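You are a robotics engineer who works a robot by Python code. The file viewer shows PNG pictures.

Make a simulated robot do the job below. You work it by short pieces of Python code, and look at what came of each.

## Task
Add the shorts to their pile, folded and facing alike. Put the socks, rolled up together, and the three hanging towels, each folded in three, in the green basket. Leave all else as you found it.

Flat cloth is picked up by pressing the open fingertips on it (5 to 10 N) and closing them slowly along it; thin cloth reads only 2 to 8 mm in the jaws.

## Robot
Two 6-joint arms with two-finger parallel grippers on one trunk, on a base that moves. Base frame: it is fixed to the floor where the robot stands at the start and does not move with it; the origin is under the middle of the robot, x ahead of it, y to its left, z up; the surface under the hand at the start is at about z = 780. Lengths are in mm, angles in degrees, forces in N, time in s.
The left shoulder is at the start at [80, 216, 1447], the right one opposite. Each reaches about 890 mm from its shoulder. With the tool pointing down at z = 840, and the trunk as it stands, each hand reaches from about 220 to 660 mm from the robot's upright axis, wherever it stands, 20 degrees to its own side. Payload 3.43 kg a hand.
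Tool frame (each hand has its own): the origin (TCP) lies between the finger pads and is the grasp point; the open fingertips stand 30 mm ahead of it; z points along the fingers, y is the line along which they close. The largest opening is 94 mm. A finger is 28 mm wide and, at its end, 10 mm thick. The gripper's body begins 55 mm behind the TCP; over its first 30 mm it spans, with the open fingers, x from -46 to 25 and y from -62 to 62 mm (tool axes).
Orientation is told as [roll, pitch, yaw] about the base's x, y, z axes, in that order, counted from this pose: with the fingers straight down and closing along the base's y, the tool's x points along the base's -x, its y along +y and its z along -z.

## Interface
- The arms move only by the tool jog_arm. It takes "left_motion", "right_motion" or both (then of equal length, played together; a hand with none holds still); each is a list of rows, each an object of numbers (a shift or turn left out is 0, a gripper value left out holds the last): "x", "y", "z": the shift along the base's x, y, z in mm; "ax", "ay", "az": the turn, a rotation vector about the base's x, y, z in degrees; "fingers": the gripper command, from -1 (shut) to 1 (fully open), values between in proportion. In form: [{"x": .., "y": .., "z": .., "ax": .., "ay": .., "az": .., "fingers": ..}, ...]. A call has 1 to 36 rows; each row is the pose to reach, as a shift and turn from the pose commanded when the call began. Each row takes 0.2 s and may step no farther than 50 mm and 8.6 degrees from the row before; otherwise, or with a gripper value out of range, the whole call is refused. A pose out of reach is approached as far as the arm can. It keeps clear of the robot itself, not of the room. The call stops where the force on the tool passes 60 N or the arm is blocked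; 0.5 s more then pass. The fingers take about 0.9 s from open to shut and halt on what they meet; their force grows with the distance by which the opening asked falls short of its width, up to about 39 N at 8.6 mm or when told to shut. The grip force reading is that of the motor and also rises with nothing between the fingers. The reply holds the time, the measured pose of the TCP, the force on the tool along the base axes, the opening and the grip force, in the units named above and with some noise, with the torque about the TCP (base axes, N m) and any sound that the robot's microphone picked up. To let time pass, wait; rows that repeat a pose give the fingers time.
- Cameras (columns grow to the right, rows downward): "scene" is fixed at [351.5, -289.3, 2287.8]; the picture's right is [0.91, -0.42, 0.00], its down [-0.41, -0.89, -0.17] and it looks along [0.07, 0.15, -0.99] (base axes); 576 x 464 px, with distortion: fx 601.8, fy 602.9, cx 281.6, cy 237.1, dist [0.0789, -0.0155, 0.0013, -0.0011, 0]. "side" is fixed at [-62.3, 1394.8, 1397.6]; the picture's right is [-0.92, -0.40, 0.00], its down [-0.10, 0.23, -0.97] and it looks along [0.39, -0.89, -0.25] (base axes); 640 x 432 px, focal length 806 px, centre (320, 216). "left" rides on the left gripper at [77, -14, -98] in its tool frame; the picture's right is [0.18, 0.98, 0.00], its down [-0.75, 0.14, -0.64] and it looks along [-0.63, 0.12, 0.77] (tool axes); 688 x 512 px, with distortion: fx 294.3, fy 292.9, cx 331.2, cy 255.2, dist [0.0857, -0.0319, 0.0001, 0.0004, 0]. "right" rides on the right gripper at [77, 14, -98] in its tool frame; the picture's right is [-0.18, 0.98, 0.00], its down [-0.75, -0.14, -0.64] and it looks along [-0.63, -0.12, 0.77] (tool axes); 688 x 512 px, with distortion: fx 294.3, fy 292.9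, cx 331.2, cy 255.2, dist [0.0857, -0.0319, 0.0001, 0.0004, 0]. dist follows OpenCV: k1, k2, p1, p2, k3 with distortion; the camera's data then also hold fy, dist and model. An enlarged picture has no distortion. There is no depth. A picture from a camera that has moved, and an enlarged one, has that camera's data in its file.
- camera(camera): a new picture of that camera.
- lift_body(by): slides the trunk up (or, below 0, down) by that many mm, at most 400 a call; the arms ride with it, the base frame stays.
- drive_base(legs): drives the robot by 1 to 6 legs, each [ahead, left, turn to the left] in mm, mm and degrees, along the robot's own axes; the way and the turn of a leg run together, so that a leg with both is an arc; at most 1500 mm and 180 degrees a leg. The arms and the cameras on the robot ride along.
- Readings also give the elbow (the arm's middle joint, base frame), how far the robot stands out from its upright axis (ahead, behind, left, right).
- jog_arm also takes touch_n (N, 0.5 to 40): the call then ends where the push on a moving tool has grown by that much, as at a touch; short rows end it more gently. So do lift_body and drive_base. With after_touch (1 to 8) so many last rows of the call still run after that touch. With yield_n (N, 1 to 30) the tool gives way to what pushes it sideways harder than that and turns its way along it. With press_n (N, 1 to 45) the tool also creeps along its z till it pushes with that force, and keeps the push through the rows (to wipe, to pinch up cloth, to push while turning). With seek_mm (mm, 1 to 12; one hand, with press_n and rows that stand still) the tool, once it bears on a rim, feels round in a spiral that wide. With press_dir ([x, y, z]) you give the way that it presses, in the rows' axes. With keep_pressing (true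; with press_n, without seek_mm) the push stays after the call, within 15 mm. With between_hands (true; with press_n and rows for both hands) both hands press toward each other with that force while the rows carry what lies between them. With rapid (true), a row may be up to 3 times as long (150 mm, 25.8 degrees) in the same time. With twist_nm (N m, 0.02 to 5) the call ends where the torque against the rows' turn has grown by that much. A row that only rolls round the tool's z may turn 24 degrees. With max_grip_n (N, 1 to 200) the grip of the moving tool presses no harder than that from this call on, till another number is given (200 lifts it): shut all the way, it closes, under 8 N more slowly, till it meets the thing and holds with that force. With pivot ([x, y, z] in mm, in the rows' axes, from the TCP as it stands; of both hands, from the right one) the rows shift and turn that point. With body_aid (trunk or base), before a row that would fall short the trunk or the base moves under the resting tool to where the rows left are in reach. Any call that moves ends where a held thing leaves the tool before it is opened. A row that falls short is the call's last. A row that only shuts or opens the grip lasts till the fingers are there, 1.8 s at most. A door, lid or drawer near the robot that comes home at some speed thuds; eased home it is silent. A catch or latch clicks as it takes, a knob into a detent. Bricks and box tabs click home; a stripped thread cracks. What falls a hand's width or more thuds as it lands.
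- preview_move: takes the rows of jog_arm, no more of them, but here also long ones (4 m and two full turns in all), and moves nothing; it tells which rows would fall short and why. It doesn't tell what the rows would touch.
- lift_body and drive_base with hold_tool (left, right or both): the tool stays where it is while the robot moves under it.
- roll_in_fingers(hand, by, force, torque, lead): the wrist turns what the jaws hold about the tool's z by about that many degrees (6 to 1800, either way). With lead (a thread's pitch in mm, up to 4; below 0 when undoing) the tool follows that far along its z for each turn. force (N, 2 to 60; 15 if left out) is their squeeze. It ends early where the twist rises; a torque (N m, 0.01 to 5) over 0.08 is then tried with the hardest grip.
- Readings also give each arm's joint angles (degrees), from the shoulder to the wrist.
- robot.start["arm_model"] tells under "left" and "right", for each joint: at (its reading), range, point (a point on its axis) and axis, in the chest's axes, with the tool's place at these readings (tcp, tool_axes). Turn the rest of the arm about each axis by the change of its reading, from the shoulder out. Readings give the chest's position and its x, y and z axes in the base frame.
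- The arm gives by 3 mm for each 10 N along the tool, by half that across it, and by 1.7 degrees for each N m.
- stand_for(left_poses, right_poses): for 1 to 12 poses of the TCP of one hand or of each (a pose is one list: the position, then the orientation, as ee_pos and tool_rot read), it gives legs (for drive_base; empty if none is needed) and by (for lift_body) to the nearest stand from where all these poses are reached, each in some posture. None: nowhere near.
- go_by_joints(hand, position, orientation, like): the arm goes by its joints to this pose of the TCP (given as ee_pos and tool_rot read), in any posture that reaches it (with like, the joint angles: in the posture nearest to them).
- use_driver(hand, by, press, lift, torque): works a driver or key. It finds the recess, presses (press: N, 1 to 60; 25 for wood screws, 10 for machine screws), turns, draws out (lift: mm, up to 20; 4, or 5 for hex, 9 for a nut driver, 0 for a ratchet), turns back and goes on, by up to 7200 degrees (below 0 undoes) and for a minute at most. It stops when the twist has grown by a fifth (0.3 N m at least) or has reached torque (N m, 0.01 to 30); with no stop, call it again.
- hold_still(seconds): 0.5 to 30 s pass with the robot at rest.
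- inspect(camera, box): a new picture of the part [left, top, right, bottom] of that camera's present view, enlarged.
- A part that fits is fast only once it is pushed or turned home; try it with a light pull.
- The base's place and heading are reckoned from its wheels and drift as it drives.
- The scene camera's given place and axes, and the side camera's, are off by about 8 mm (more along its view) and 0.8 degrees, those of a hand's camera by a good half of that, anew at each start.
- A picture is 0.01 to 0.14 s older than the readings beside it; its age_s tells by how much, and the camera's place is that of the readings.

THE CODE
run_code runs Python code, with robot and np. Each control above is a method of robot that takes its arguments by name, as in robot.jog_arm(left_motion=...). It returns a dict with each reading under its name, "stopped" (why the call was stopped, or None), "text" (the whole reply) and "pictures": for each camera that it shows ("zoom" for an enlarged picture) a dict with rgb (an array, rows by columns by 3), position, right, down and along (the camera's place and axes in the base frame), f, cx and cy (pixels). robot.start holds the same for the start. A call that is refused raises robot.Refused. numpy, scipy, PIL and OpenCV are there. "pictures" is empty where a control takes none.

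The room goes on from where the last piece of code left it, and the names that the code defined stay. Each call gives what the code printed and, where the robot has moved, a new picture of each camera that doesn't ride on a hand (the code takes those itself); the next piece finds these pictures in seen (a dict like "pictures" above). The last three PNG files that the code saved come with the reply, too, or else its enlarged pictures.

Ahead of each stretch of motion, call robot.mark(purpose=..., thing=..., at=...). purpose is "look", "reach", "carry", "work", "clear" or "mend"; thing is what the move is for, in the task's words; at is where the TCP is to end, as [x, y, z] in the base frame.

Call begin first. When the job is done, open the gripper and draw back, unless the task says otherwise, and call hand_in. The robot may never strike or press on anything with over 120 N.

Request:
begin()

```text
The code runs in /workdir/runs/start0.
time_s: 0.0
left_ee_pos: [498.6, 185.1, 998.7]
left_tool_rot: [0.0, 0.0, 0.1]
left_contact_force: [0.0, 0.0, 0.0]
left_ft_torque: [0.0, 0.0, 0.0]
left_width: 93.9
left_finger_force: 0.0
left_joint angles: [-4.2, 12.8, 0.0, 102.5, 0.0, -115.2, 4.2]
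left_elbow: [196.0, 207.0, 1102.0]
right_ee_pos: [545.7, -330.6, 999.6]
right_tool_rot: [0.0, 0.0, 0.0]
right_contact_force: [0.0, 0.0, 0.0]
right_ft_torque: [0.0, 0.0, 0.0]
right_width: 93.9
right_finger_force: 0.1
right_joint angles: [13.9, 22.0, 0.0, 89.1, 0.0, -111.1, -13.9]
right_elbow: [245.0, -256.0, 1125.0]
trunk travel left (down, up): [-779.0, 61.0]
robot x, y, heading: [0.2, -1.6, 0.1]
stands out: [590.0, 330.0, 300.0, 390.0]
chest position: [0.3, -0.0, 1447.2]
chest axes: [[1.0, 0.0, -0.0002], [0.0, 1.0, 0.0], [0.0002, 0.0, 1.0]]
at 0 s; pictures: scene, side
```

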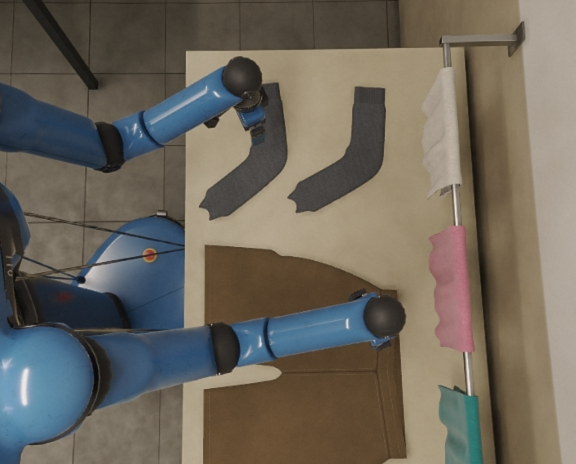

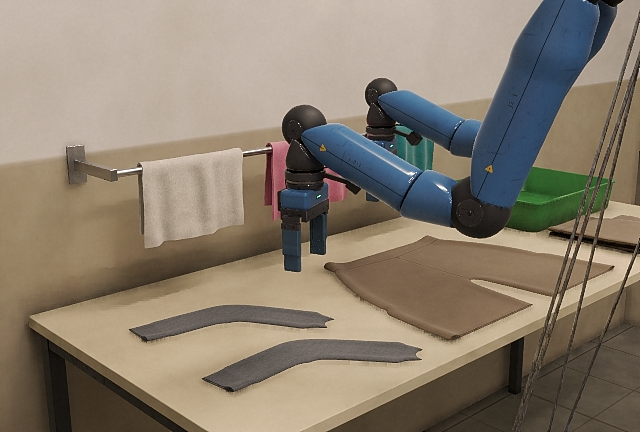

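```python
import json
print(robot.start.keys())
for k,v in robot.start.items():
    if k not in ('pictures','text'): print(k, v)
from PIL import Image
for c in ['left','right']:
    r=robot.camera(camera=c)
    p=r['pictures'][c]
    print({k:v for k,v in p.items() if k!='rgb'})
    Image.fromarray(p['rgb']).save(f'{c}.png')
r=robot.inspect(camera='side',box=[480,140,640,280])
Image.fromarray(r['pictures']['zoom']['rgb']).save('z.png')
print({k:v for k,v in r['pictures']['zoom'].items() if k!='rgb'})
```

```text
dict_keys(['stopped', 'text', 'time_s', 'left_ee_pos', 'left_tool_rot', 'left_contact_force', 'left_ft_torque', 'left_width', 'left_finger_force', 'left_joint angles', 'left_elbow', 'right_ee_pos', 'right_tool_rot', 'right_contact_force', 'right_ft_torque', 'right_width', 'right_finger_force', 'right_joint angles', 'right_elbow', 'trunk travel left (down, up)', 'robot x, y, heading', 'stands out', 'chest position', 'chest axes', 'pictures', 'arm_model'])
stopped None
time_s 0.0
left_ee_pos [498.6, 185.1, 998.7]
left_tool_rot [0.0, 0.0, 0.1]
left_contact_force [0.0, 0.0, 0.0]
left_ft_torque [0.0, 0.0, 0.0]
left_width 93.9
left_finger_force 0.0
left_joint angles [-4.2, 12.8, 0.0, 102.5, 0.0, -115.2, 4.2]
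left_elbow [196.0, 207.0, 1102.0]
right_ee_pos [545.7, -330.6, 999.6]
right_tool_rot [0.0, 0.0, 0.0]
right_contact_force [0.0, 0.0, 0.0]
right_ft_torque [0.0, 0.0, 0.0]
right_width 93.9
right_finger_force 0.1
right_joint angles [13.9, 22.0, 0.0, 89.1, 0.0, -111.1, -13.9]
right_elbow [245.0, -256.0, 1125.0]
trunk travel left (down, up) [-779.0, 61.0]
robot x, y, heading [0.2, -1.6, 0.1]
stands out [590.0, 330.0, 300.0, 390.0]
chest position [0.3, -0.0, 1447.2]
chest axes [[1.0, 0.0, -0.0002], [0.0, 1.0, 0.0], [0.0002, 0.0, 1.0]]
arm_model {'left': {'at': [-4.16, 12.78, 0.0, 102.46, 0.02, -115.19, 4.24], 'range': [[-107.0, 107.0], [-66.0, 124.0], [0.0, 0.0], [2.0, 147.0], [-164.0, 164.0], [-115.0, 115.0], [-172.0, 172.0]], 'point': [[79.6, 215.7, 102.1], [79.7, 215.7, 0.2], [103.7, 213.9, -105.8], [195.7, 207.2, -345.0], [303.1, 199.4, -335.2], [497.9, 185.3, -243.1], [497.9, 185.2, -313.1]], 'axis': [[-0.0002, 0.0, 1.0], [-0.0725, -0.9974, 0.0], [0.0, 0.0, 0.0], [-0.0725, -0.9974, 0.0], [-0.9021, 0.0655, -0.4265], [-0.0726, -0.9974, 0.0004], [-0.0009, 0.0004, 1.0]], 'slides': [False, False, False, False, False, False, False], 'tcp': [498.1, 185.2, -448.1], 'tool_axes': [[-1.0, -0.0012, -0.0009], [-0.0012, 1.0, -0.0005], [0.0009, -0.0004, -1.0]]}, 'right': {'at': [13.88, 21.96, 0.0, 89.14, 0.0, -111.13, -13.88], 'range': [[-107.0, 107.0], [-66.0, 124.0], [0.0, 0.0], [2.0, 147.0], [-164.0, 164.0], [-115.0, 115.0], [-172.0, 172.0]], 'point': [[79.6, -215.6, 102.1], [79.7, -215.6, 0.2], [119.2, -225.3, -100.6], [244.7, -256.3, -322.0], [349.6, -282.3, -319.9], [545.2, -330.6, -242.1], [545.2, -330.6, -312.1]], 'axis': [[0.0002, 0.0, -1.0], [-0.2398, -0.9708, 0.0], [0.0, 0.0, 0.0], [-0.2398, -0.9708, 0.0], [0.9056, -0.2237, 0.3603], [-0.2398, -0.9708, -0.0001], [-0.0001, 0.0001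, -1.0]], 'slides': [False, False, False, False, False, False, False], 'tcp': [545.2, -330.5, -447.1], 'tool_axes': [[-1.0, -0.0001, 0.0001], [-0.0001, 1.0, 0.0001], [-0.0001, 0.0001, -1.0]]}}
{'position': array([ 421.7,  171.4, 1096.8]), 'right': array([-1.857e-01,  9.826e-01, -1.000e-04]), 'down': array([0.754 , 0.1425, 0.6413]), 'along': array([ 0.6301,  0.119 , -0.7674]), 'f': 294.3, 'cx': 331.2, 'cy': 255.2, 'fy': 292.9, 'dist': array([ 0.0857, -0.0319,  0.0001,  0.0004,  0.    ]), 'model': 'radial', 'age_s': 0.098}
{'position': array([ 469.9, -316.3, 1098.5]), 'right': array([ 1.836e-01,  9.830e-01, -2.000e-04]), 'down': array([ 0.755 , -0.1408,  0.6404]), 'along': array([ 0.6295, -0.1178, -0.768 ]), 'f': 294.3, 'cx': 331.2, 'cy': 255.2, 'fy': 292.9, 'dist': array([ 0.0857, -0.0319,  0.0001,  0.0004,  0.    ]), 'model': 'radial', 'age_s': 0.089}
{'position': array([ -62.3, 1394.8, 1397.6]), 'right': array([-0.9163, -0.4006,  0.    ]), 'down': array([-0.1011,  0.2312, -0.9677]), 'along': array([ 0.3876, -0.8866, -0.2523]), 'f': 2487.5, 'cx': -347.4, 'cy': 234.5, 'age_s': 0.079}
at 0 s; pictures: left.png, right.png, z.png
```

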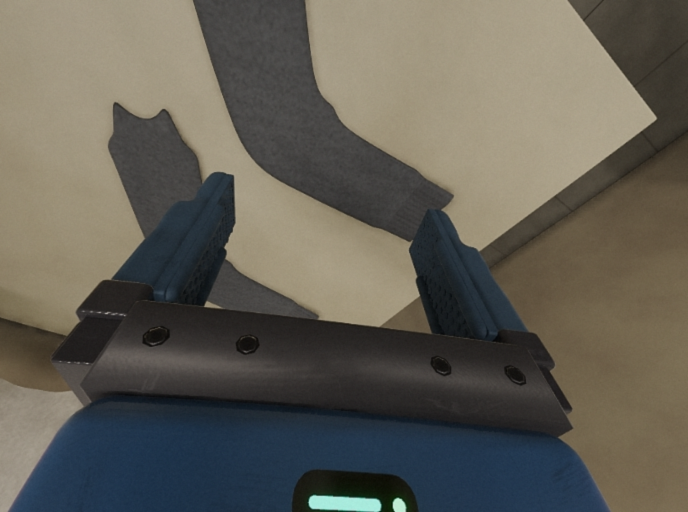

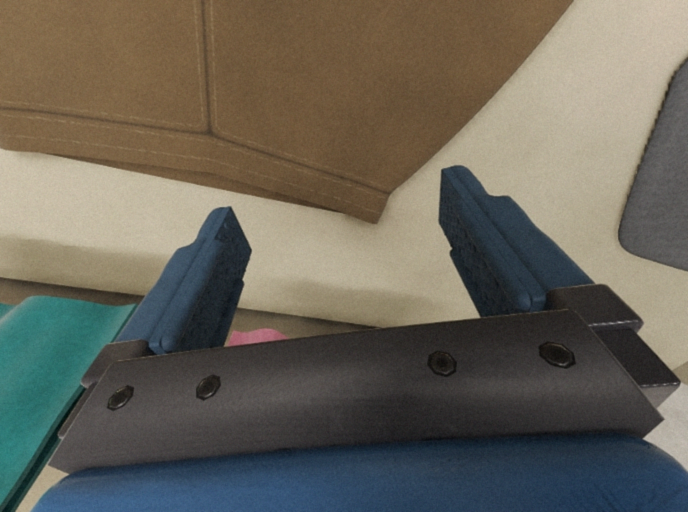

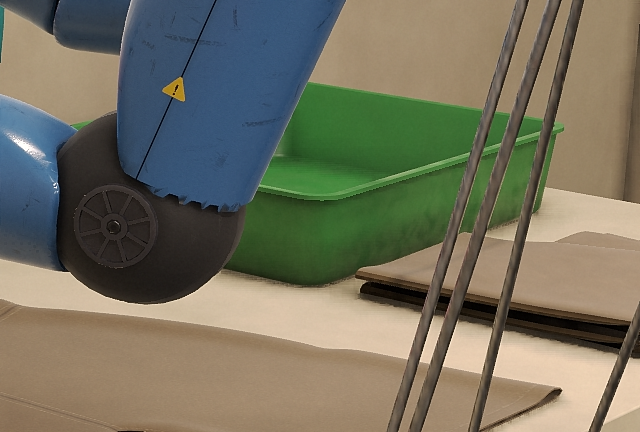

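```python
import cv2
from PIL import Image, ImageDraw
from scipy.spatial.transform import Rotation as Rot
def K(p):
    return np.array([[p['f'],0,p['cx']],[0,p.get('fy',p['f']),p['cy']],[0,0,1.]])
def Rm(p): return np.array([p['right'],p['down'],p['along']],float)
def proj(p,P):
    P=np.atleast_2d(np.array(P,float))
    c=(P-np.array(p['position']))@Rm(p).T
    x=c[:,0]/c[:,2]; y=c[:,1]/c[:,2]
    d=p.get('dist',None)
    if d is not None:
        k1,k2,p1,p2,k3=d; r2=x*x+y*y
        r2c=np.minimum(r2,2.5)
        f=1+k1*r2c+k2*r2c**2+k3*r2c**3
        x,y=x*f+2*p1*x*y+p2*(r2+2*x*x), y*f+p1*(r2+2*y*y)+2*p2*x*y
    uv=np.stack([x*p['f']+p['cx'],y*p.get('fy',p['f'])+p['cy']],1)
    uv[c[:,2]<=1]=-1e4
    return uv
def ray(p,uv):
    uv=np.atleast_2d(np.array(uv,float))
    d=p.get('dist',None)
    if d is not None:
        n=cv2.undistortPointsIter(uv.reshape(-1,1,2),K(p),np.array(d,float),None,None,(cv2.TERM_CRITERIA_COUNT|cv2.TERM_CRITERIA_EPS,50,1e-9)).reshape(-1,2)
    else:
        n=(uv-[p['cx'],p['cy']])/[p['f'],p.get('fy',p['f'])]
    v=np.c_[n,np.ones(len(n))]@Rm(p)
    return v/np.linalg.norm(v,axis=1,keepdims=True)
def unproj(p,uv,z=780):
    v=ray(p,uv); o=np.array(p['position'],float)
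    return o+v*((z-o[2])/v[:,2])[:,None]
def tri(obs):
    A=np.zeros((3,3));b=np.zeros(3)
    for p,uv in obs:
        v=ray(p,uv)[0];o=np.array(p['position'],float)
        M=np.eye(3)-np.outer(v,v);A+=M;b+=M@o
    X=np.linalg.solve(A,b)
    return X,[np.round(proj(p,X)[0]-uv,1) for p,uv in obs]
S0=robot.start['pictures']['scene']; D0=robot.start['pictures']['side']
print({k:v for k,v in S0.items() if k!='rgb'})
print(unproj(S0,[[186,51],[440,48],[184,460],[185,250]]))
print(unproj(D0,[[29,316],[330,431],[639,268]]))
for nm,box in [('a',[180,30,400,240]),('b',[180,230,420,464]),('c',[400,10,576,464])]:
    r=robot.inspect(camera='scene',box=box)
    Image.fromarray(r['pictures']['zoom']['rgb']).save(nm+'.png')
    print(r['pictures']['zoom']['rgb'].shape)
```

```text
{'position': array([ 351.5, -289.3, 2287.8]), 'right': array([ 0.9071, -0.4208,  0.    ]), 'down': array([-0.4148, -0.8941, -0.1687]), 'along': array([ 0.071 ,  0.153 , -0.9857]), 'f': 601.8, 'cx': 281.6, 'cy': 237.1, 'fy': 602.9, 'dist': array([ 0.0789, -0.0155,  0.0013, -0.0011,  0.    ]), 'model': 'radial', 'age_s': 0.088}
[[ 440.70111175  506.47346712  780.        ]
 [1055.92092982  229.14105432  780.        ]
 [  27.17591024 -441.53706359  780.        ]
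 [ 224.9020287    17.52747738  780.        ]]
[[1108.45375128  211.66745942  780.        ]
 [ 360.32399691  390.59183552  780.        ]
 [ -26.05831315 -626.84586565  780.        ]]
(461, 576, 3)
(461, 576, 3)
(461, 576, 3)
at 0 s; pictures: a.png, b.png, c.png
```

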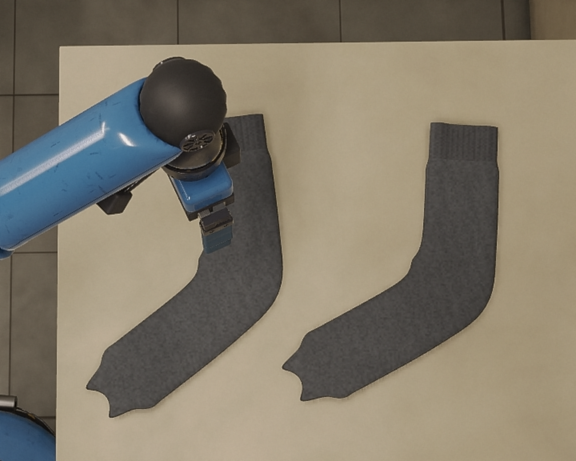

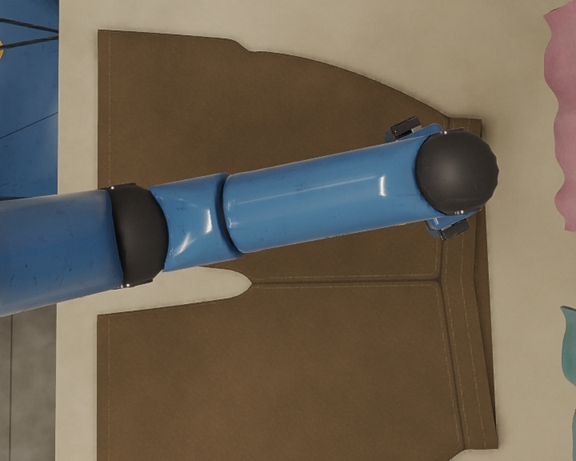

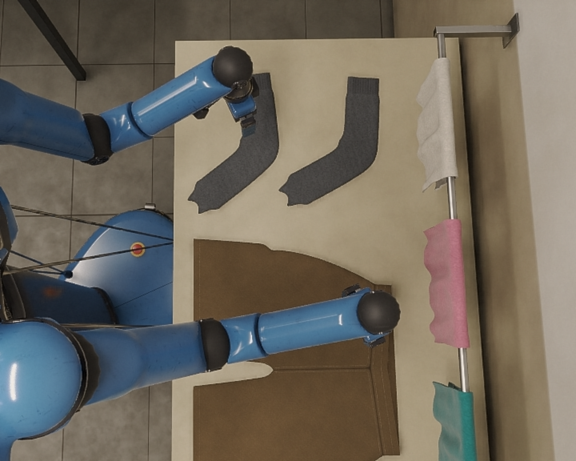

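```python
TH=np.radians(-24.3)
U=np.array([np.cos(TH),np.sin(TH),0]);V=np.array([-np.sin(TH),np.cos(TH),0]);Z=np.array([0,0,1.])
def T2B(u,v,z=780): return u*U+v*V+z*Z
def B2T(P):
    P=np.array(P,float); return np.stack([P@U,P@V,P[...,2]],-1)
def rect(p,u0,u1,v0,v1,z=780,s=1.0,grid=50,name=None,pts=None):
    # picture: up=+u, left=+v
    W=int((v1-v0)*s);H=int((u1-u0)*s)
    vv,uu=np.meshgrid(v1-(np.arange(W)+.5)/s,u1-(np.arange(H)+.5)/s)
    P=uu.reshape(-1,1)*U+vv.reshape(-1,1)*V+z*Z
    uv=proj(p,P).astype(np.float32)
    img=cv2.remap(p['rgb'],uv[:,0].reshape(H,W),uv[:,1].reshape(H,W),cv2.INTER_CUBIC)
    im=Image.fromarray(img);d=ImageDraw.Draw(im,'RGBA')
    if grid:
        for u in np.arange(np.ceil(u0/grid)*grid,u1,grid):
            y=(u1-u)*s; d.line([0,y,W,y],fill=(0,255,255,60)); d.text((2,y-10),str(int(u)),fill=(255,255,0,255))
        for v in np.arange(np.ceil(v0/grid)*grid,v1,grid):
            x=(v1-v)*s; d.line([x,0,x,H],fill=(0,255,255,60)); d.text((x+2,2),str(int(v)),fill=(255,255,0,255))
    if pts is not None:
        for u,v in pts:
            x=(v1-v)*s;y=(u1-u)*s; d.ellipse([x-3,y-3,x+3,y+3],outline=(255,0,0,255))
    if name: im.save(name)
    return im
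rect(S0,100,1050,-500,750,s=1.0,name='a.png')
rect(D0,100,1050,-1400,750,s=0.7,grid=100,name='b.png')
r=robot.inspect(camera='side',box=[540,190,640,270])
Image.fromarray(r['pictures']['zoom']['rgb']).save('c.png')
```

```text
at 0 s; pictures: a.png, b.png, c.png
```

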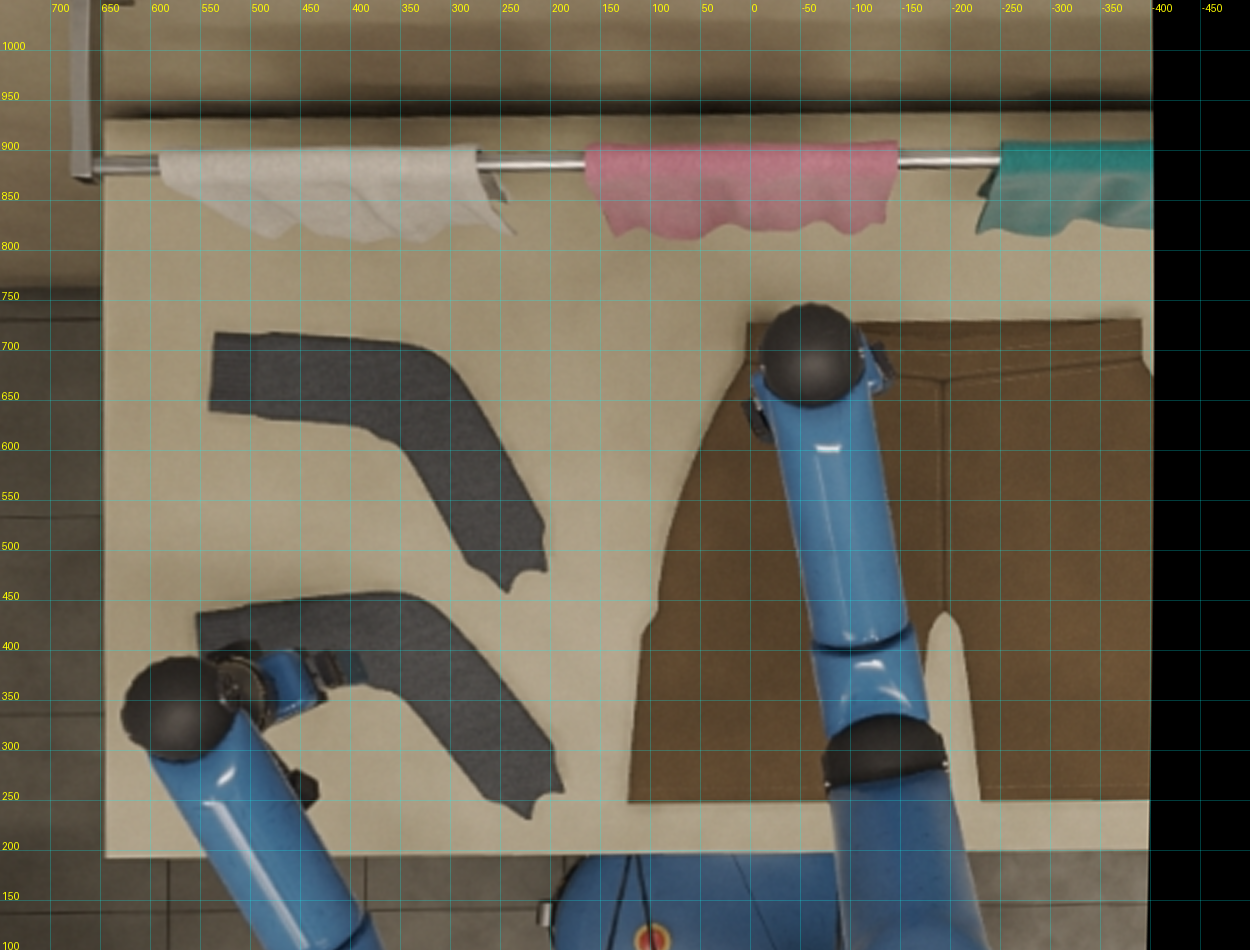

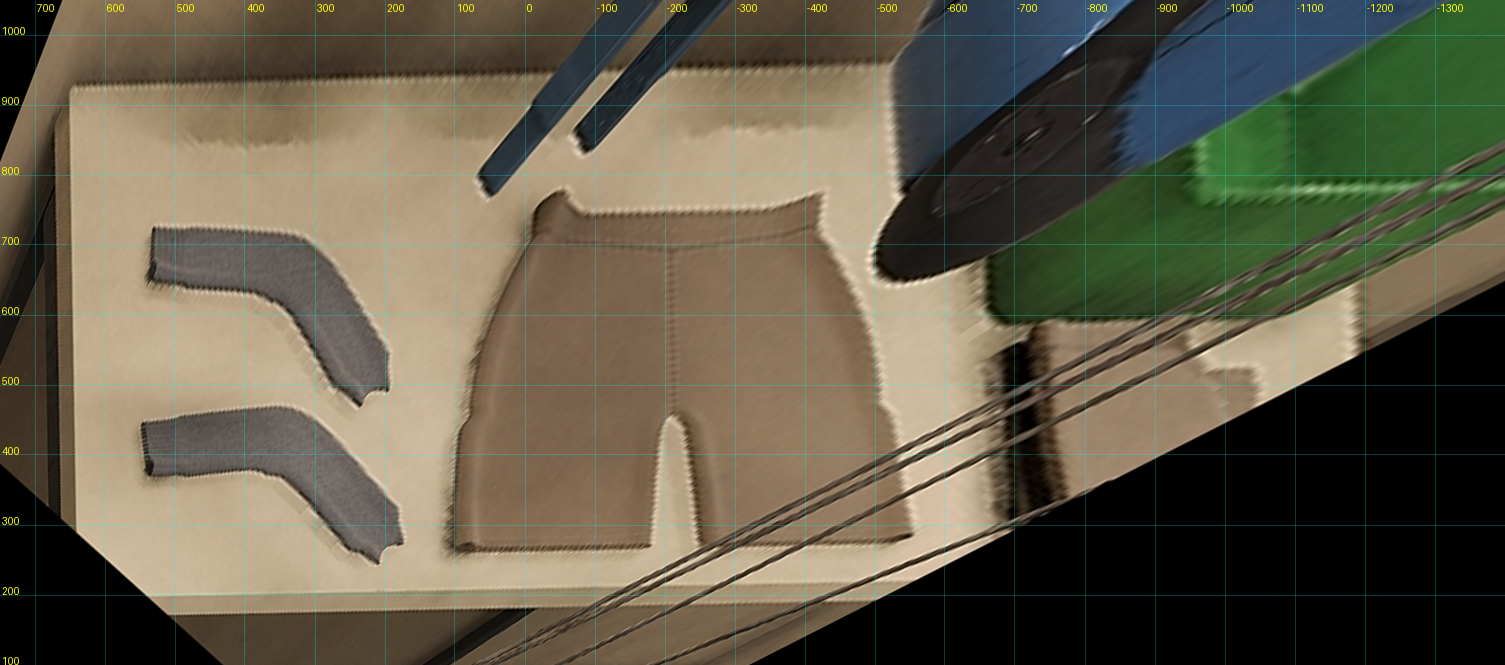

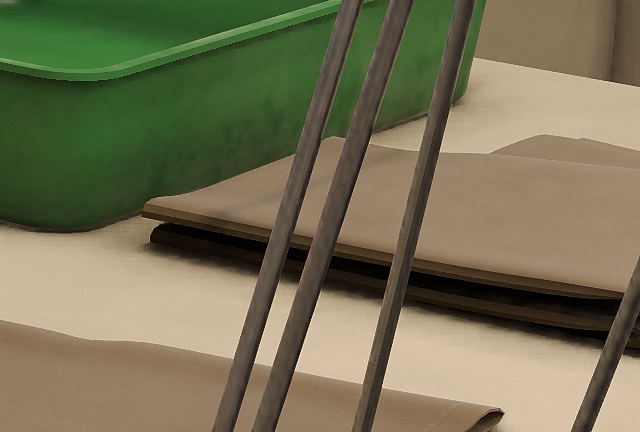

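```python
print(proj(S0,[[0,0,0],[0,0,300],[0,0,780],[0,0,1447]]))
print(proj(D0,[[0,0,0],[0,0,300],[0,0,780],[0,0,1447]]))
print('leg',B2T(unproj(D0,[[516,393]],0)))
for nm,cam,box in [('a','scene',[0,180,200,360]),('b','side',[400,200,640,432]),('c','side',[50,120,290,280])]:
    r=robot.inspect(camera=cam,box=box)
    Image.fromarray(r['pictures']['zoom']['rgb']).save(nm+'.png')
    globals()['Z'+nm]=r['pictures']['zoom']
```

```text
[[164.42910115 309.8792959 ]
 [146.80435352 305.32000961]
 [103.98176987 294.30499439]
 [-37.93253373 258.35823242]]
[[570.65042948 727.46257303]
 [582.98814865 600.45074982]
 [605.47083241 369.00062402]
 [643.95491559 -27.17742968]]
leg [[  914.87149906 -1135.56474201     0.        ]]
at 0 s; pictures: a.png, b.png, c.png
```

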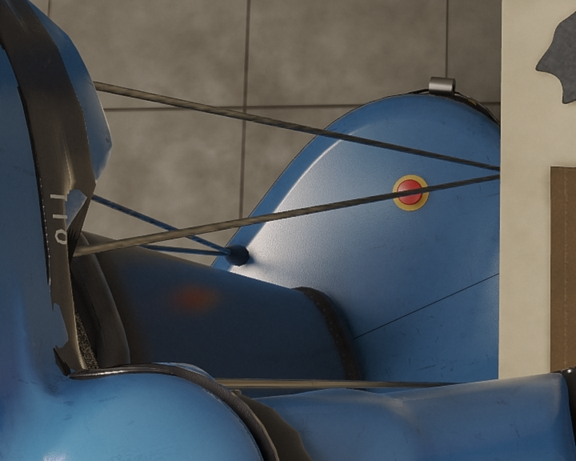

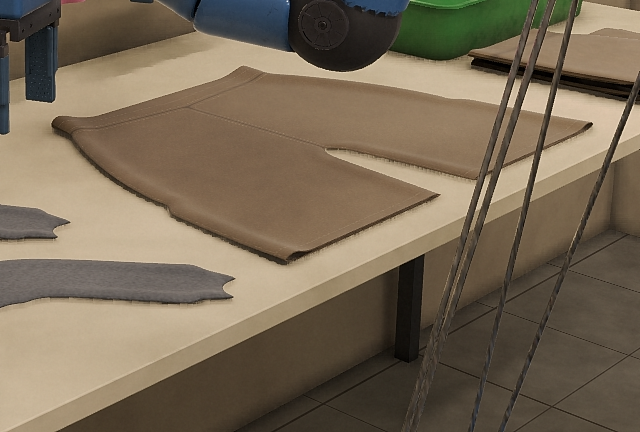

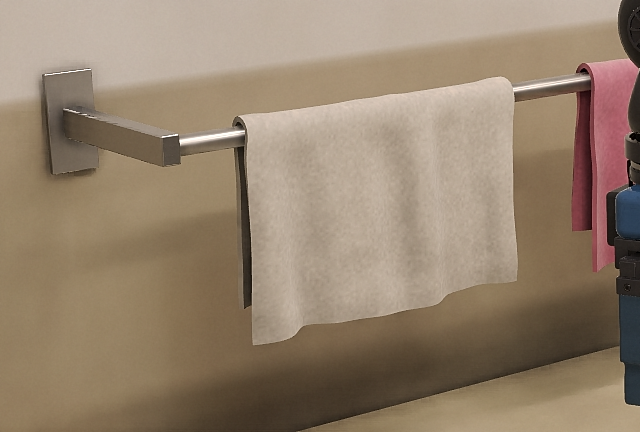

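```python
def plane(p,a,b):
    v=ray(p,[a,b]); n=np.cross(v[0],v[1]); n/=np.linalg.norm(n); return n, n@np.array(p['position'])
def line_at(pl1,pl2,z):
    A=np.array([pl1[0],pl2[0],[0,0,1]]);return np.linalg.solve(A,[pl1[1],pl2[1],z])
sc={'A':plane(Za,(95,86),(499,168)),'B':plane(Za,(76,253),(499,176)),'C':plane(Za,(220,383),(450,384))}
sd={1:plane(Zb,(533,0),(408,428)),2:plane(Zb,(551,0),(418,428)),3:plane(Zb,(577,0),(474,428)),4:plane(Zb,(639,75),(503,428))}
for a in sc:
    for b in sd:
        print(a,b,[np.round(line_at(sc[a],sd[b],z)) for z in (300,780,1400)])
# rail
X,e=tri([(S0,(444,41)),(Zc,(171,148))]);print('bracket',B2T(X),e)
X,e=tri([(S0,(519,38)),(Zc,(70,120))]);print('plate',B2T(X),e)
X,e=tri([(S0,(447,68)),(Zc,(240,120))]);print('white L top',B2T(X),e)
X,e=tri([(S0,(456,184)),(Zc,(508,80))]);print('white R top',B2T(X),e)
X,e=tri([(S0,(428,198)),(Zc,(517,279))]);print('white R bottom',B2T(X),e)
X,e=tri([(S0,(459,226)),(Zc,(585,66))]);print('pink L top',B2T(X),e)
```

```text
A 1 [array([204., 119., 300.]), array([113., 113., 780.]), array([  -3.,  106., 1400.])]
A 2 [array([200., 122., 300.]), array([103., 121., 780.]), array([ -22.,  120., 1400.])]
A 3 [array([124., 178., 300.]), array([ 60., 153., 780.]), array([ -22.,  120., 1400.])]
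A 4 [array([148., 160., 300.]), array([ 32., 173., 780.]), array([-117.,  190., 1400.])]
B 1 [array([204., 115., 300.]), array([116.,  49., 780.]), array([   3.,  -36., 1400.])]
B 2 [array([200., 116., 300.]), array([106.,  52., 780.]), array([ -17.,  -31., 1400.])]
B 3 [array([125., 136., 300.]), array([ 63.,  63., 780.]), array([ -17.,  -31., 1400.])]
B 4 [array([147., 130., 300.]), array([ 28.,  72., 780.]), array([-126.,   -3., 1400.])]
C 1 [array([ 218., -190.,  300.]), array([ 126., -156.,  780.]), array([   7., -111., 1400.])]
C 2 [array([ 210., -186.,  300.]), array([ 112., -149.,  780.]), array([ -14., -101., 1400.])]
C 3 [array([ 134., -151.,  300.]), array([  69., -129.,  780.]), array([ -15., -101., 1400.])]
C 4 [array([ 134., -151.,  300.]), array([  20., -106.,  780.]), array([-128.,  -48., 1400.])]
bracket [ 791.59784423  506.8672789  1078.09798965] [array([-0.4,  0.7]), array([-1.8, -1. ])]
plate [ 949.46672755  510.08794443 1077.00558257] [array([-0.5,  0.8]), array([-1.9, -1.1])]
white L top [ 794.00020332  444.18587861 1089.03379077] [array([ 0.5, -0.8]), array([2.3, 1.1])]
white R top [ 798.17763947  192.14158404 1090.39359831] [array([ 0.1, -0.1]), array([0.4, 0.1])]
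white R bottom [781.05045033 201.88734063 924.59349122] [array([-0.2,  0.3]), array([-0.9, -0.3])]
pink L top [ 800.15836813  106.43775394 1091.69545591] [array([ 0.7, -0.8]), array([2.5, 0.8])]
at 0 s; pictures: none, as the robot has not moved
```

```python
AM=robot.start['arm_model']
R0=np.diag([-1.,1,-1])
def rpy2R(r): return Rot.from_euler('xyz',r,degrees=True).as_matrix()@R0
def R2rpy(R): return Rot.from_matrix(R@R0.T).as_euler('xyz',degrees=True)
def fk(h,q):
    m=AM[h];T=np.eye(4);pts=[]
    for i in range(7):
        a=np.array(m['axis'][i]);p=np.array(m['point'][i])
        pts.append((T@np.r_[p,1])[:3])
        if np.linalg.norm(a)<.5: continue
        R=Rot.from_rotvec(a/np.linalg.norm(a)*np.radians(q[i]-m['at'][i])).as_matrix()
        Ti=np.eye(4);Ti[:3,:3]=R;Ti[:3,3]=p-R@p;T=T@Ti
    return (T@np.r_[m['tcp'],1])[:3],T[:3,:3]@np.array(m['tool_axes']).T,np.array(pts)
from scipy.optimize import least_squares
IDX=[0,1,3,4,5,6]
def ik(h,p,R,q0=None):
    m=AM[h];q0=np.array(m['at'] if q0 is None else q0,float)
    lo=np.array(m['range'])[IDX,0];hi=np.array(m['range'])[IDX,1]
    def f(x):
        q=np.zeros(7);q[IDX]=x;pp,RR,_=fk(h,q)
        return np.r_[pp-p,200*Rot.from_matrix(RR@R.T).as_rotvec()]
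    s=least_squares(f,np.clip(q0[IDX],lo+.01,hi-.01),bounds=(lo,hi),xtol=1e-4,ftol=1e-4)
    q=np.zeros(7);q[IDX]=s.x
    return q,np.linalg.norm(s.fun)
for cz in (1508,1447,1350,1280,1220):
    for z in (810,900,1000,1080):
        ok=[x for x in range(180,820,20) if ik('right',np.array([x,-216,z-cz]),R0)[1]<1]
        print(cz,z,(ok[0],ok[-1],len(ok)) if ok else None)
```

```text
1508 810 (180, 540, 19)
1508 900 (180, 620, 23)
1508 1000 (180, 680, 26)
1508 1080 (560, 720, 9)
1447 810 (180, 600, 22)
1447 900 (180, 660, 25)
1447 1000 (200, 720, 15)
1447 1080 (640, 740, 6)
1350 810 (180, 660, 25)
1350 900 (200, 700, 15)
1350 1000 (660, 740, 5)
1350 1080 (720, 760, 3)
1280 810 (180, 700, 27)
1280 900 (620, 740, 7)
1280 1000 (720, 760, 3)
1280 1080 (740, 760, 2)
1220 810 (580, 720, 8)
1220 900 (680, 740, 4)
1220 1000 (740, 760, 2)
1220 1080 (760, 760, 1)
at 0 s; pictures: none, as the robot has not moved
```

```python
from scipy.interpolate import PchipInterpolator
from scipy.spatial.transform import Slerp
ST=dict(robot.start)
FING={'left':1.0,'right':1.0}
def upd(r):
    global ST
    for k,v in r.items():
        if k not in('pictures',): ST[k]=v
    return r
def pose(h): return np.array(ST[h+'_ee_pos'],float),rpy2R(ST[h+'_tool_rot'])
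RT=Rot.from_rotvec([0,0,TH]).as_matrix()
def TR(yaw=0,tilt=0,side=0):
    # table-frame tool attitude: yaw about z; tilt>0: fingers point away (+u); side>0: fingers point to +v (tilt/side in table axes)
    return RT@Rot.from_rotvec(np.radians([side,-tilt,0])).as_matrix()@Rot.from_rotvec([0,0,np.radians(yaw)]).as_matrix()@R0
def show(r=None):
    r=r or ST
    s='t=%.1f stopped=%s'%(ST['time_s'],r.get('stopped'))
    for h in('left','right'):
        p,R=pose(h)
        s+='\n %s T%s rpyT%s F_T%s w=%.1f gf=%.1f q=%s'%(h,np.round(B2T(p),1),np.round(R2rpy(RT.T@R),1),np.round(B2T(ST[h+'_contact_force']),1),ST[h+'_width'],ST[h+'_finger_force'],np.round(ST[h+'_joint angles']).astype(int))
    b=ST['robot x, y, heading'];s+='\n base T%s head %.1f chest z %.0f'%(np.round(B2T([b[0],b[1],0])[:2],1),b[2]-np.degrees(TH),ST['chest position'][2])
    print(s)
def plan(keys,speed=40,aspeed=7.0,start=None):
    # keys: {hand:[(posT or None,R or None,fingers or None[,minrows]),...]}
    hs=list(keys);n=len(keys[hs[0]]);D={}
    seg=np.ones(n)*0.5
    for h in hs:
        p,R=pose(h) if start is None else start[h];P=[p];Rs=[R];F=[FING[h]]
        for i,k in enumerate(keys[h]):
            P.append(P[-1] if k[0] is None else T2B(*k[0]));Rs.append(Rs[-1] if k[1] is None else k[1]);F.append(F[-1] if len(k)<3 or k[2] is None else k[2])
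            seg[i]=max(seg[i],np.linalg.norm(P[-1]-P[-2])/speed,np.degrees(Rot.from_matrix(Rs[-1]@Rs[-2].T).magnitude())/aspeed,k[3] if len(k)>3 else 0)
        D[h]=(np.array(P),Rot.from_matrix(np.array(Rs)),np.array(F))
    t=np.r_[0,np.cumsum(seg)];N=int(np.ceil(t[-1]))
    while True:
        ts=np.linspace(0,t[-1],N+1);out={};ok=True
        for h in hs:
            P,Rs,F=D[h];p=PchipInterpolator(t,P)(ts);R=Slerp(t,Rs)(np.clip(ts,0,t[-1]));f=np.interp(ts,t,F)
            if np.linalg.norm(np.diff(p,axis=0),axis=1).max()>49 or np.degrees((R[1:]*R[:-1].inv()).magnitude()).max()>8.4: ok=False
            out[h]=(p,R,f)
        if ok: return out
        N+=1
def rows_of(tr,a,b):
    p,R,f=tr;rows=[]
    for i in range(a+1,b+1):
        d=p[i]-p[a];w=(R[i]*R[a].inv()).as_rotvec(degrees=True)
        rows.append(dict(x=float(d[0]),y=float(d[1]),z=float(d[2]),ax=float(w[0]),ay=float(w[1]),az=float(w[2]),fingers=float(np.clip(f[i],-1,1))))
    return rows
def chest():
    return np.array(ST['chest position'],float),np.array(ST['chest axes'],float).T
def check(out,ch=None,verbose=True,q0=None):
    c,A=ch or chest();res={}
    for h,(p,R,f) in out.items():
        q=np.array(ST[h+'_joint angles']) if q0 is None else q0[h];errs=[];pts=[];qs=[]
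        for i in range(len(p)):
            q,e=ik(h,A.T@(p[i]-c),A.T@R[i].as_matrix(),q);errs.append(e);qs.append(q)
            pts.append(np.r_[fk(h,q)[2]@A.T+c,[p[i]]])
        res[h]=(np.array(errs),np.array(pts),np.array(qs))
        if verbose: print(h,'rows',len(p)-1,'ik err max %.1f at %d'%(max(errs),np.argmax(errs)),'qmin',np.round(np.min(qs,0)),'qmax',np.round(np.max(qs,0)),'elbow zmin %.0f'%np.array(pts)[:,3,2].min())
    if len(res)==2 and verbose:
        ds=[]
        for a,b in zip(res['left'][1],res['right'][1]):
            sm=lambda x:np.concatenate([np.linspace(x[i],x[j],8) for i,j in((1,3),(3,5),(5,7))])
            ds.append(np.linalg.norm(sm(a)[:,None]-sm(b)[None],axis=2).min())
        print('arm-arm min %.0f at %d'%(min(ds),np.argmin(ds)))
    return res
def run(out,**kw):
    N=len(next(iter(out.values()))[0])-1;nc=int(np.ceil(N/36));cut=np.round(np.linspace(0,N,nc+1)).astype(int)
    for a,b in zip(cut[:-1],cut[1:]):
        r=upd(robot.jog_arm(**{h+'_motion':rows_of(out[h],a,b) for h in out},**kw))
        for h in out: FING[h]=float(out[h][2][b])
        if r['stopped']: print('STOPPED',r['stopped']);break
    return r
def go(keys,speed=40,aspeed=7.0,chk=True,**kw):
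    out=plan(keys,speed,aspeed)
    if chk:
        res=check(out,verbose=False)
        if max(v[0].max() for v in res.values())>chk*6:
            check(out);raise RuntimeError('ik')
    return run(out,**kw)
def mark(purpose,thing,at): robot.mark(purpose=purpose,thing=thing,at=[float(x) for x in T2B(*at)])
def cam(c,name=None):
    r=upd(robot.camera(camera=c));p=r['pictures'][c]
    if name: Image.fromarray(p['rgb']).save(name)
    return p
def zoom(c,box,name=None):
    r=robot.inspect(camera=c,box=box);p=r['pictures']['zoom']
    if name: Image.fromarray(p['rgb']).save(name)
    return p
mark('reach','shorts',(545,-530,1000))
r=upd(robot.drive_base(legs=[[0,0,-24.4],[0,-200,0]]));show(r);print(r['text'])
```

```text
t=3.2 stopped=None
 left T[498.9  -8.  998. ] rpyT[-0.2  0.  -0.2] F_T[-1.8  0.6  2.7] w=93.9 gf=0.0 q=[  -4   13    0  102    0 -115    4]
 right T[ 543.3 -523.8 1000.5] rpyT[-0.2 -0.  -0.3] F_T[ 0.8 -0.2 -0.4] w=93.9 gf=0.3 q=[  14   22    0   89    0 -111  -14]
 base T[  -1.7 -193.9] head -0.4 chest z 1447
time_s: 3.2
left_ee_pos: [451.4, -212.6, 998.0]
left_tool_rot: [-0.2, 0.0, -24.5]
left_contact_force: [-1.4, 1.3, 2.7]
left_ft_torque: [-0.22, -0.18, 0.13]
left_width: 93.9
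left_finger_force: 0.0
left_joint angles: [-4.2, 12.8, 0.0, 102.4, 0.0, -115.2, 4.2]
left_elbow: [184.0, -69.0, 1102.0]
right_ee_pos: [279.6, -701.0, 1000.5]
right_tool_rot: [-0.2, 0.0, -24.6]
right_contact_force: [0.7, -0.5, -0.4]
right_ft_torque: [0.18, 0.27, -0.01]
right_width: 93.9
right_finger_force: 0.3
right_joint angles: [13.9, 22.0, 0.0, 89.0, 0.0, -111.1, -13.9]
right_elbow: [36.0, -511.0, 1125.0]
trunk travel left (down, up): [-779.0, 61.0]
robot x, y, heading: [-81.3, -176.0, -24.7]
stands out: [590.0, 380.0, 380.0, 390.0]
chest position: [-78.1, -171.8, 1447.2]
chest axes: [[0.9091, -0.4166, -0.0002], [0.4166, 0.9091, -0.0037], [0.0018, 0.0032, 1.0]]
at 3 s; pictures: scene, side
```

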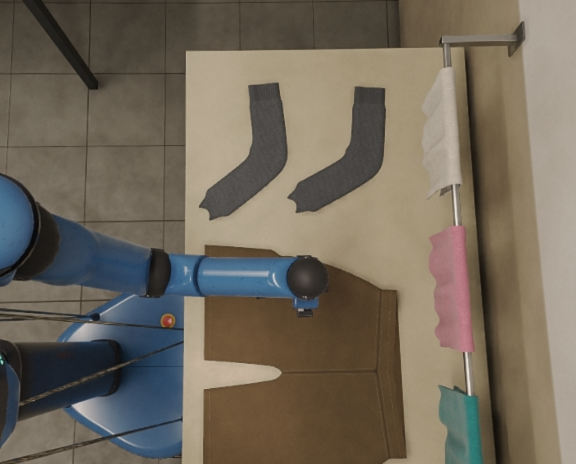

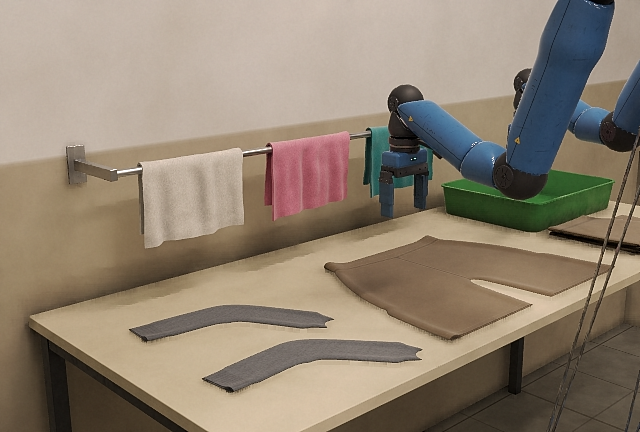

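```python
R1=cam('right','a.png');L1=cam('left','b.png')
Z1=zoom('side',[530,190,640,270],'c.png')
S1=seen['scene'];D1=seen['side']
```

```text
at 3 s; pictures: a.png, b.png, c.png
```

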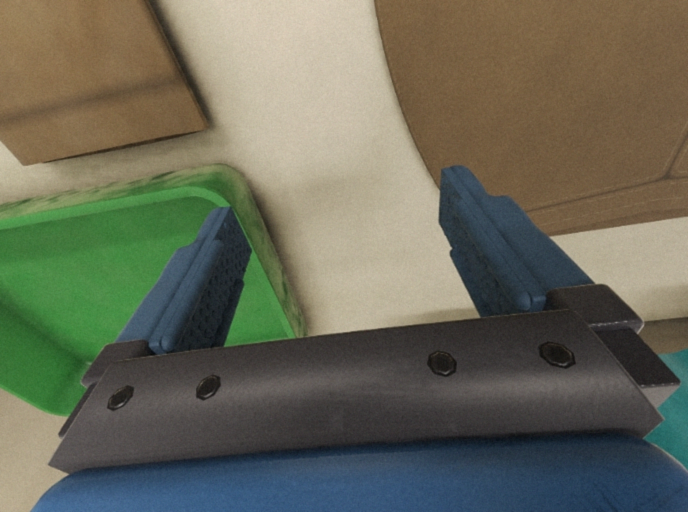

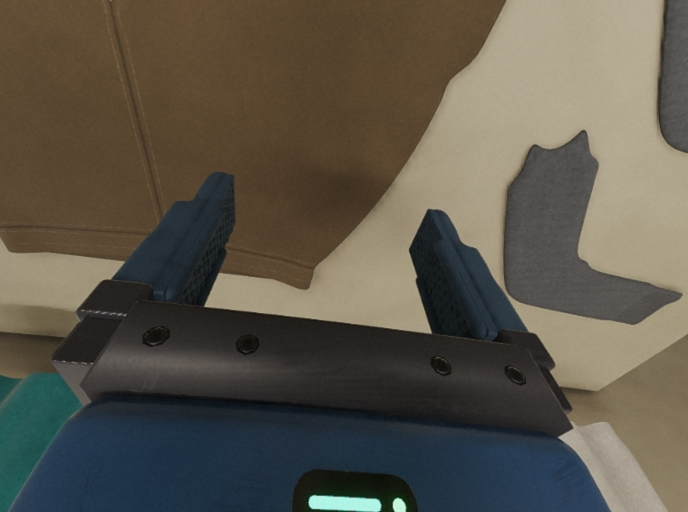

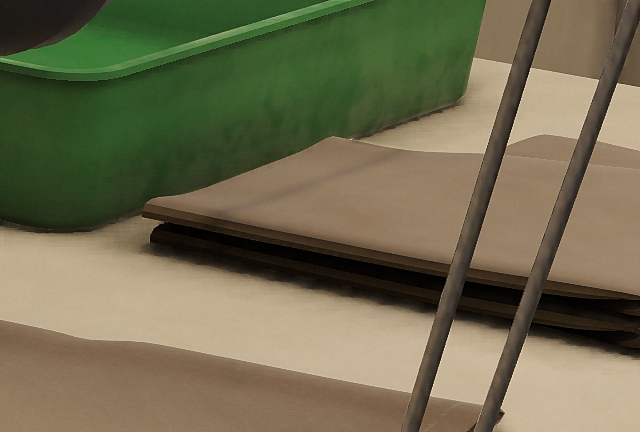

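```python
mark('look','pile of shorts',(285,-760,990))
r=go({'right':[((285,-760,990),TR(-5,3),None)]});show(r)
R2=cam('right','a.png')
rect(R2,150,800,-1150,-450,z=815,s=1.4,name='b.png')
```

```text
t=5.6 stopped=None
 left T[498.8 -11.4 998.7] rpyT[ 0.   0.  -0.2] F_T[-0.6  1.1 -0.1] w=93.9 gf=0.1 q=[  -4   13    0  102    0 -115    4]
 right T[ 284.5 -763.5  988.6] rpyT[ 0.5 -3.  -4.8] F_T[ 1.9 -1.6 -0.1] w=93.9 gf=0.0 q=[  61   10    0  104    3 -113  -55]
 base T[  -1.6 -194. ] head -0.4 chest z 1447
at 6 s; pictures: scene, side, a.png, b.png
```

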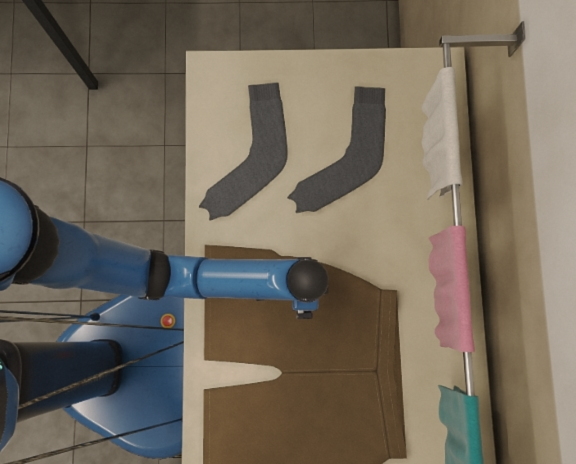

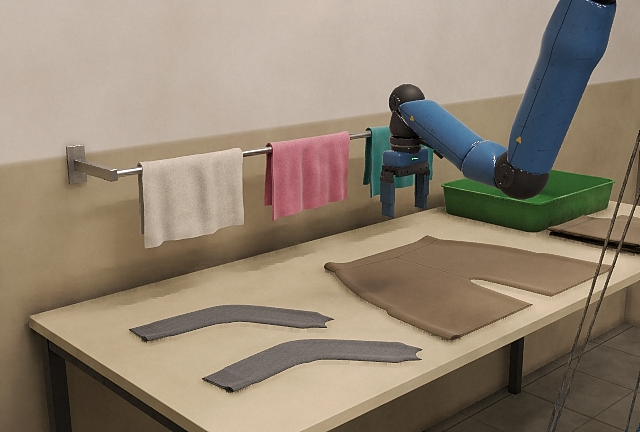

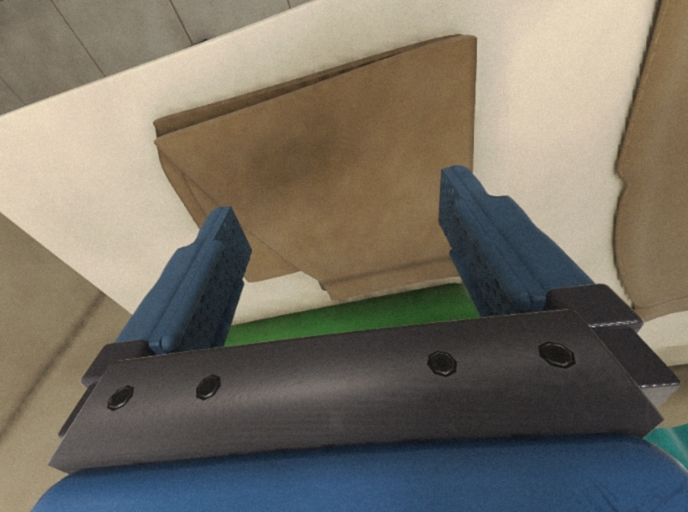

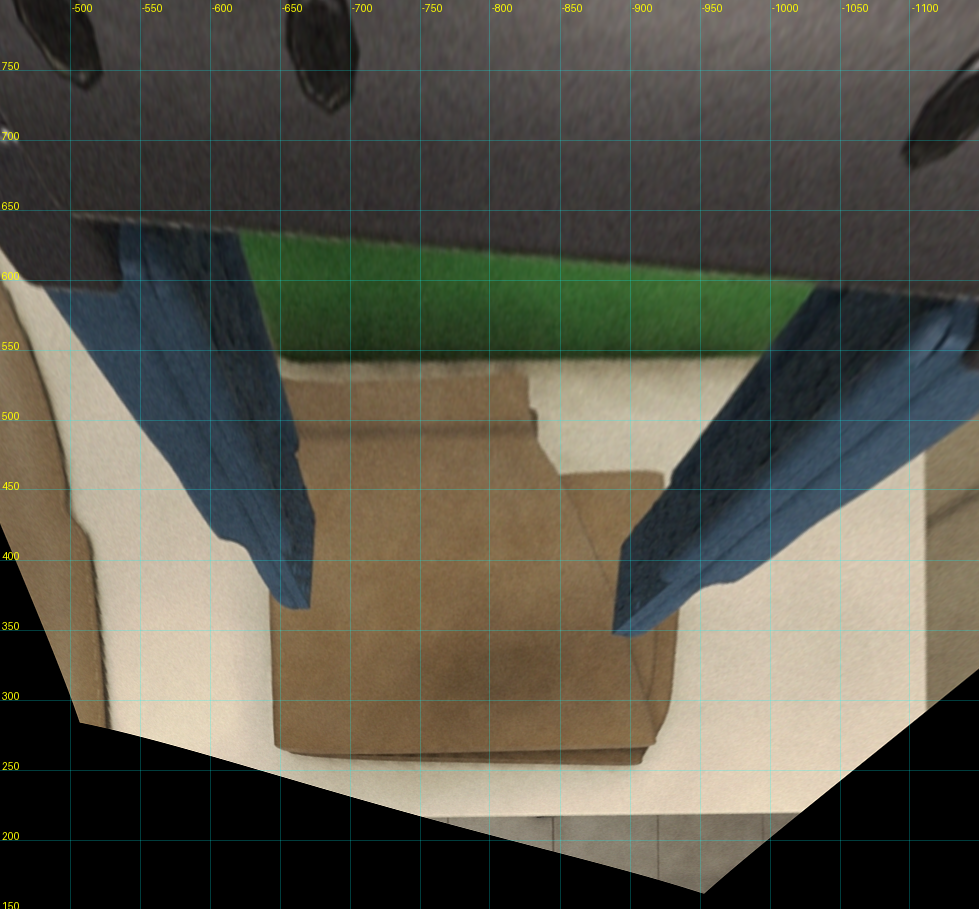

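```python
Za=zoom('right',[130,10,500,320],'a.png')
Zb=zoom('right',[200,200,380,320],'b.png')
Zc=zoom('right',[380,10,520,110],'c.png')
```

```text
at 6 s; pictures: a.png, b.png, c.png
```

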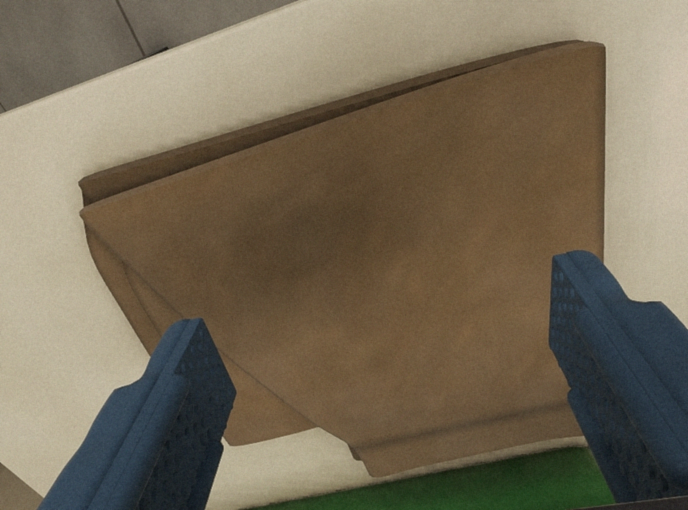

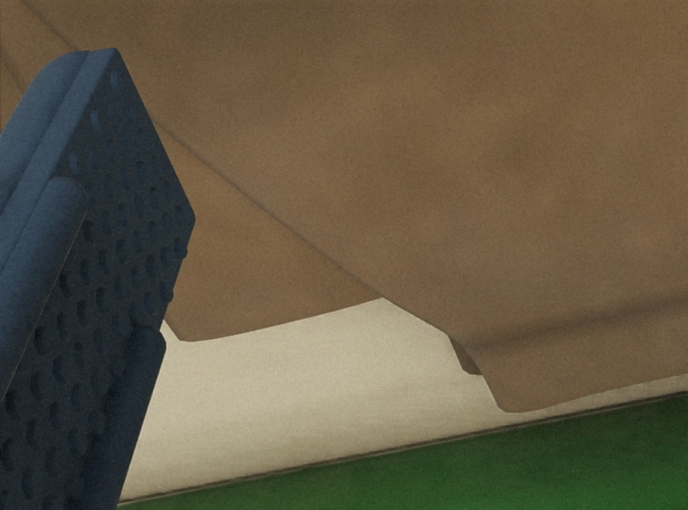

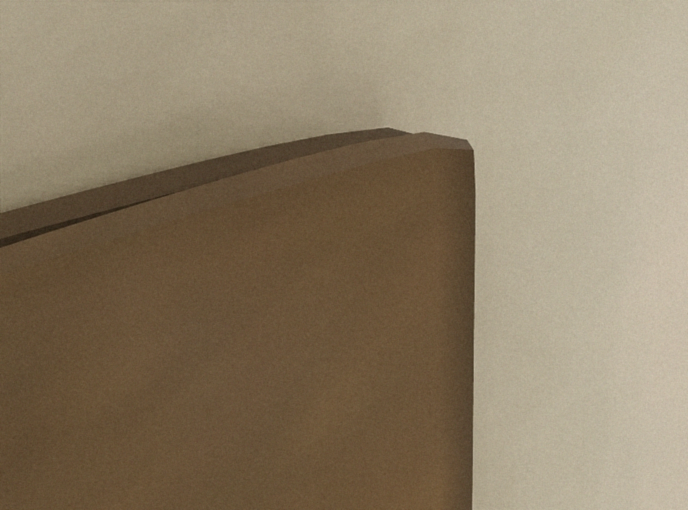

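```python
Zd=zoom('right',[135,90,275,230],'a.png')
Ze=zoom('side',[575,205,640,255],'b.png')
Zf=zoom('side',[540,210,600,250],'c.png')
```

```text
at 6 s; pictures: a.png, b.png, c.png
```

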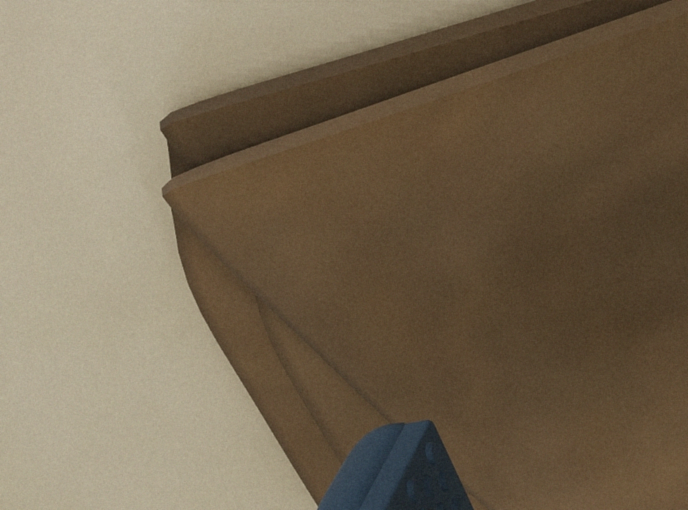

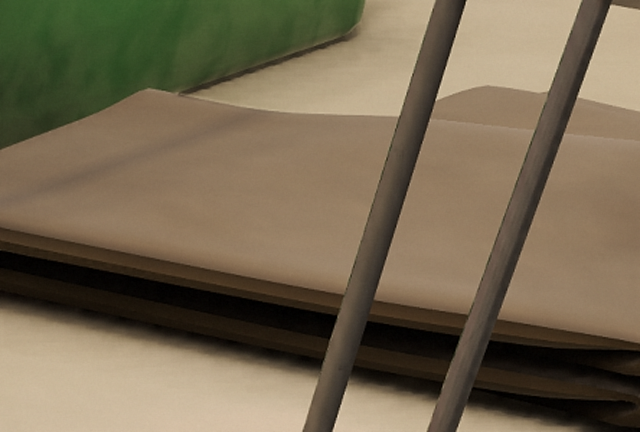

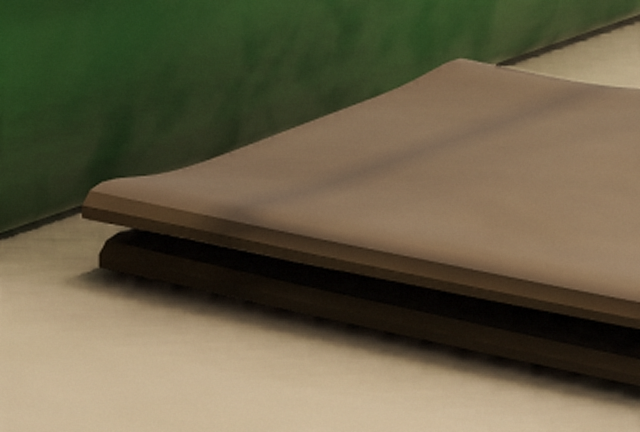

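```python
rect(R1,400,900,-900,-100,z=786,s=1.2,name='a.png')
rect(L1,380,900,-450,450,z=786,s=1.2,name='b.png')
S2=seen['scene']
rect(R2,180,800,-1150,-300,z=784,s=1.2,name='c.png')
print('pile corner',B2T(tri([(R1,(207,127)),(Zf,(84,208))])[0]))
X,e=tri([(R1,(22,164)),(Za,(372,476))]);print('pile waist right',B2T(X),e)
X,e=tri([(Ze,(150,89)),(Za,(372,476))]);print('pile waist right',B2T(X),e)
X,e=tri([(Ze,(488,86)),(Za,(230,444))]);print('pile hem right',B2T(X),e)
```

```text
pile corner [ 531.04110199 -641.90072487  805.46687901]
pile waist right [ 532.99665469 -825.85557568  814.39141007] [array([ 0.1, -0.1]), array([-0.1,  0.1])]
pile waist right [ 531.01735981 -825.74245939  814.06039075] [array([-2.2, -3.5]), array([-0.6, -1.6])]
pile hem right [ 463.89353294 -926.25863345  810.09970677] [array([-2.1, -2.2]), array([-0.6, -1.2])]
at 6 s; pictures: a.png, b.png, c.png
```

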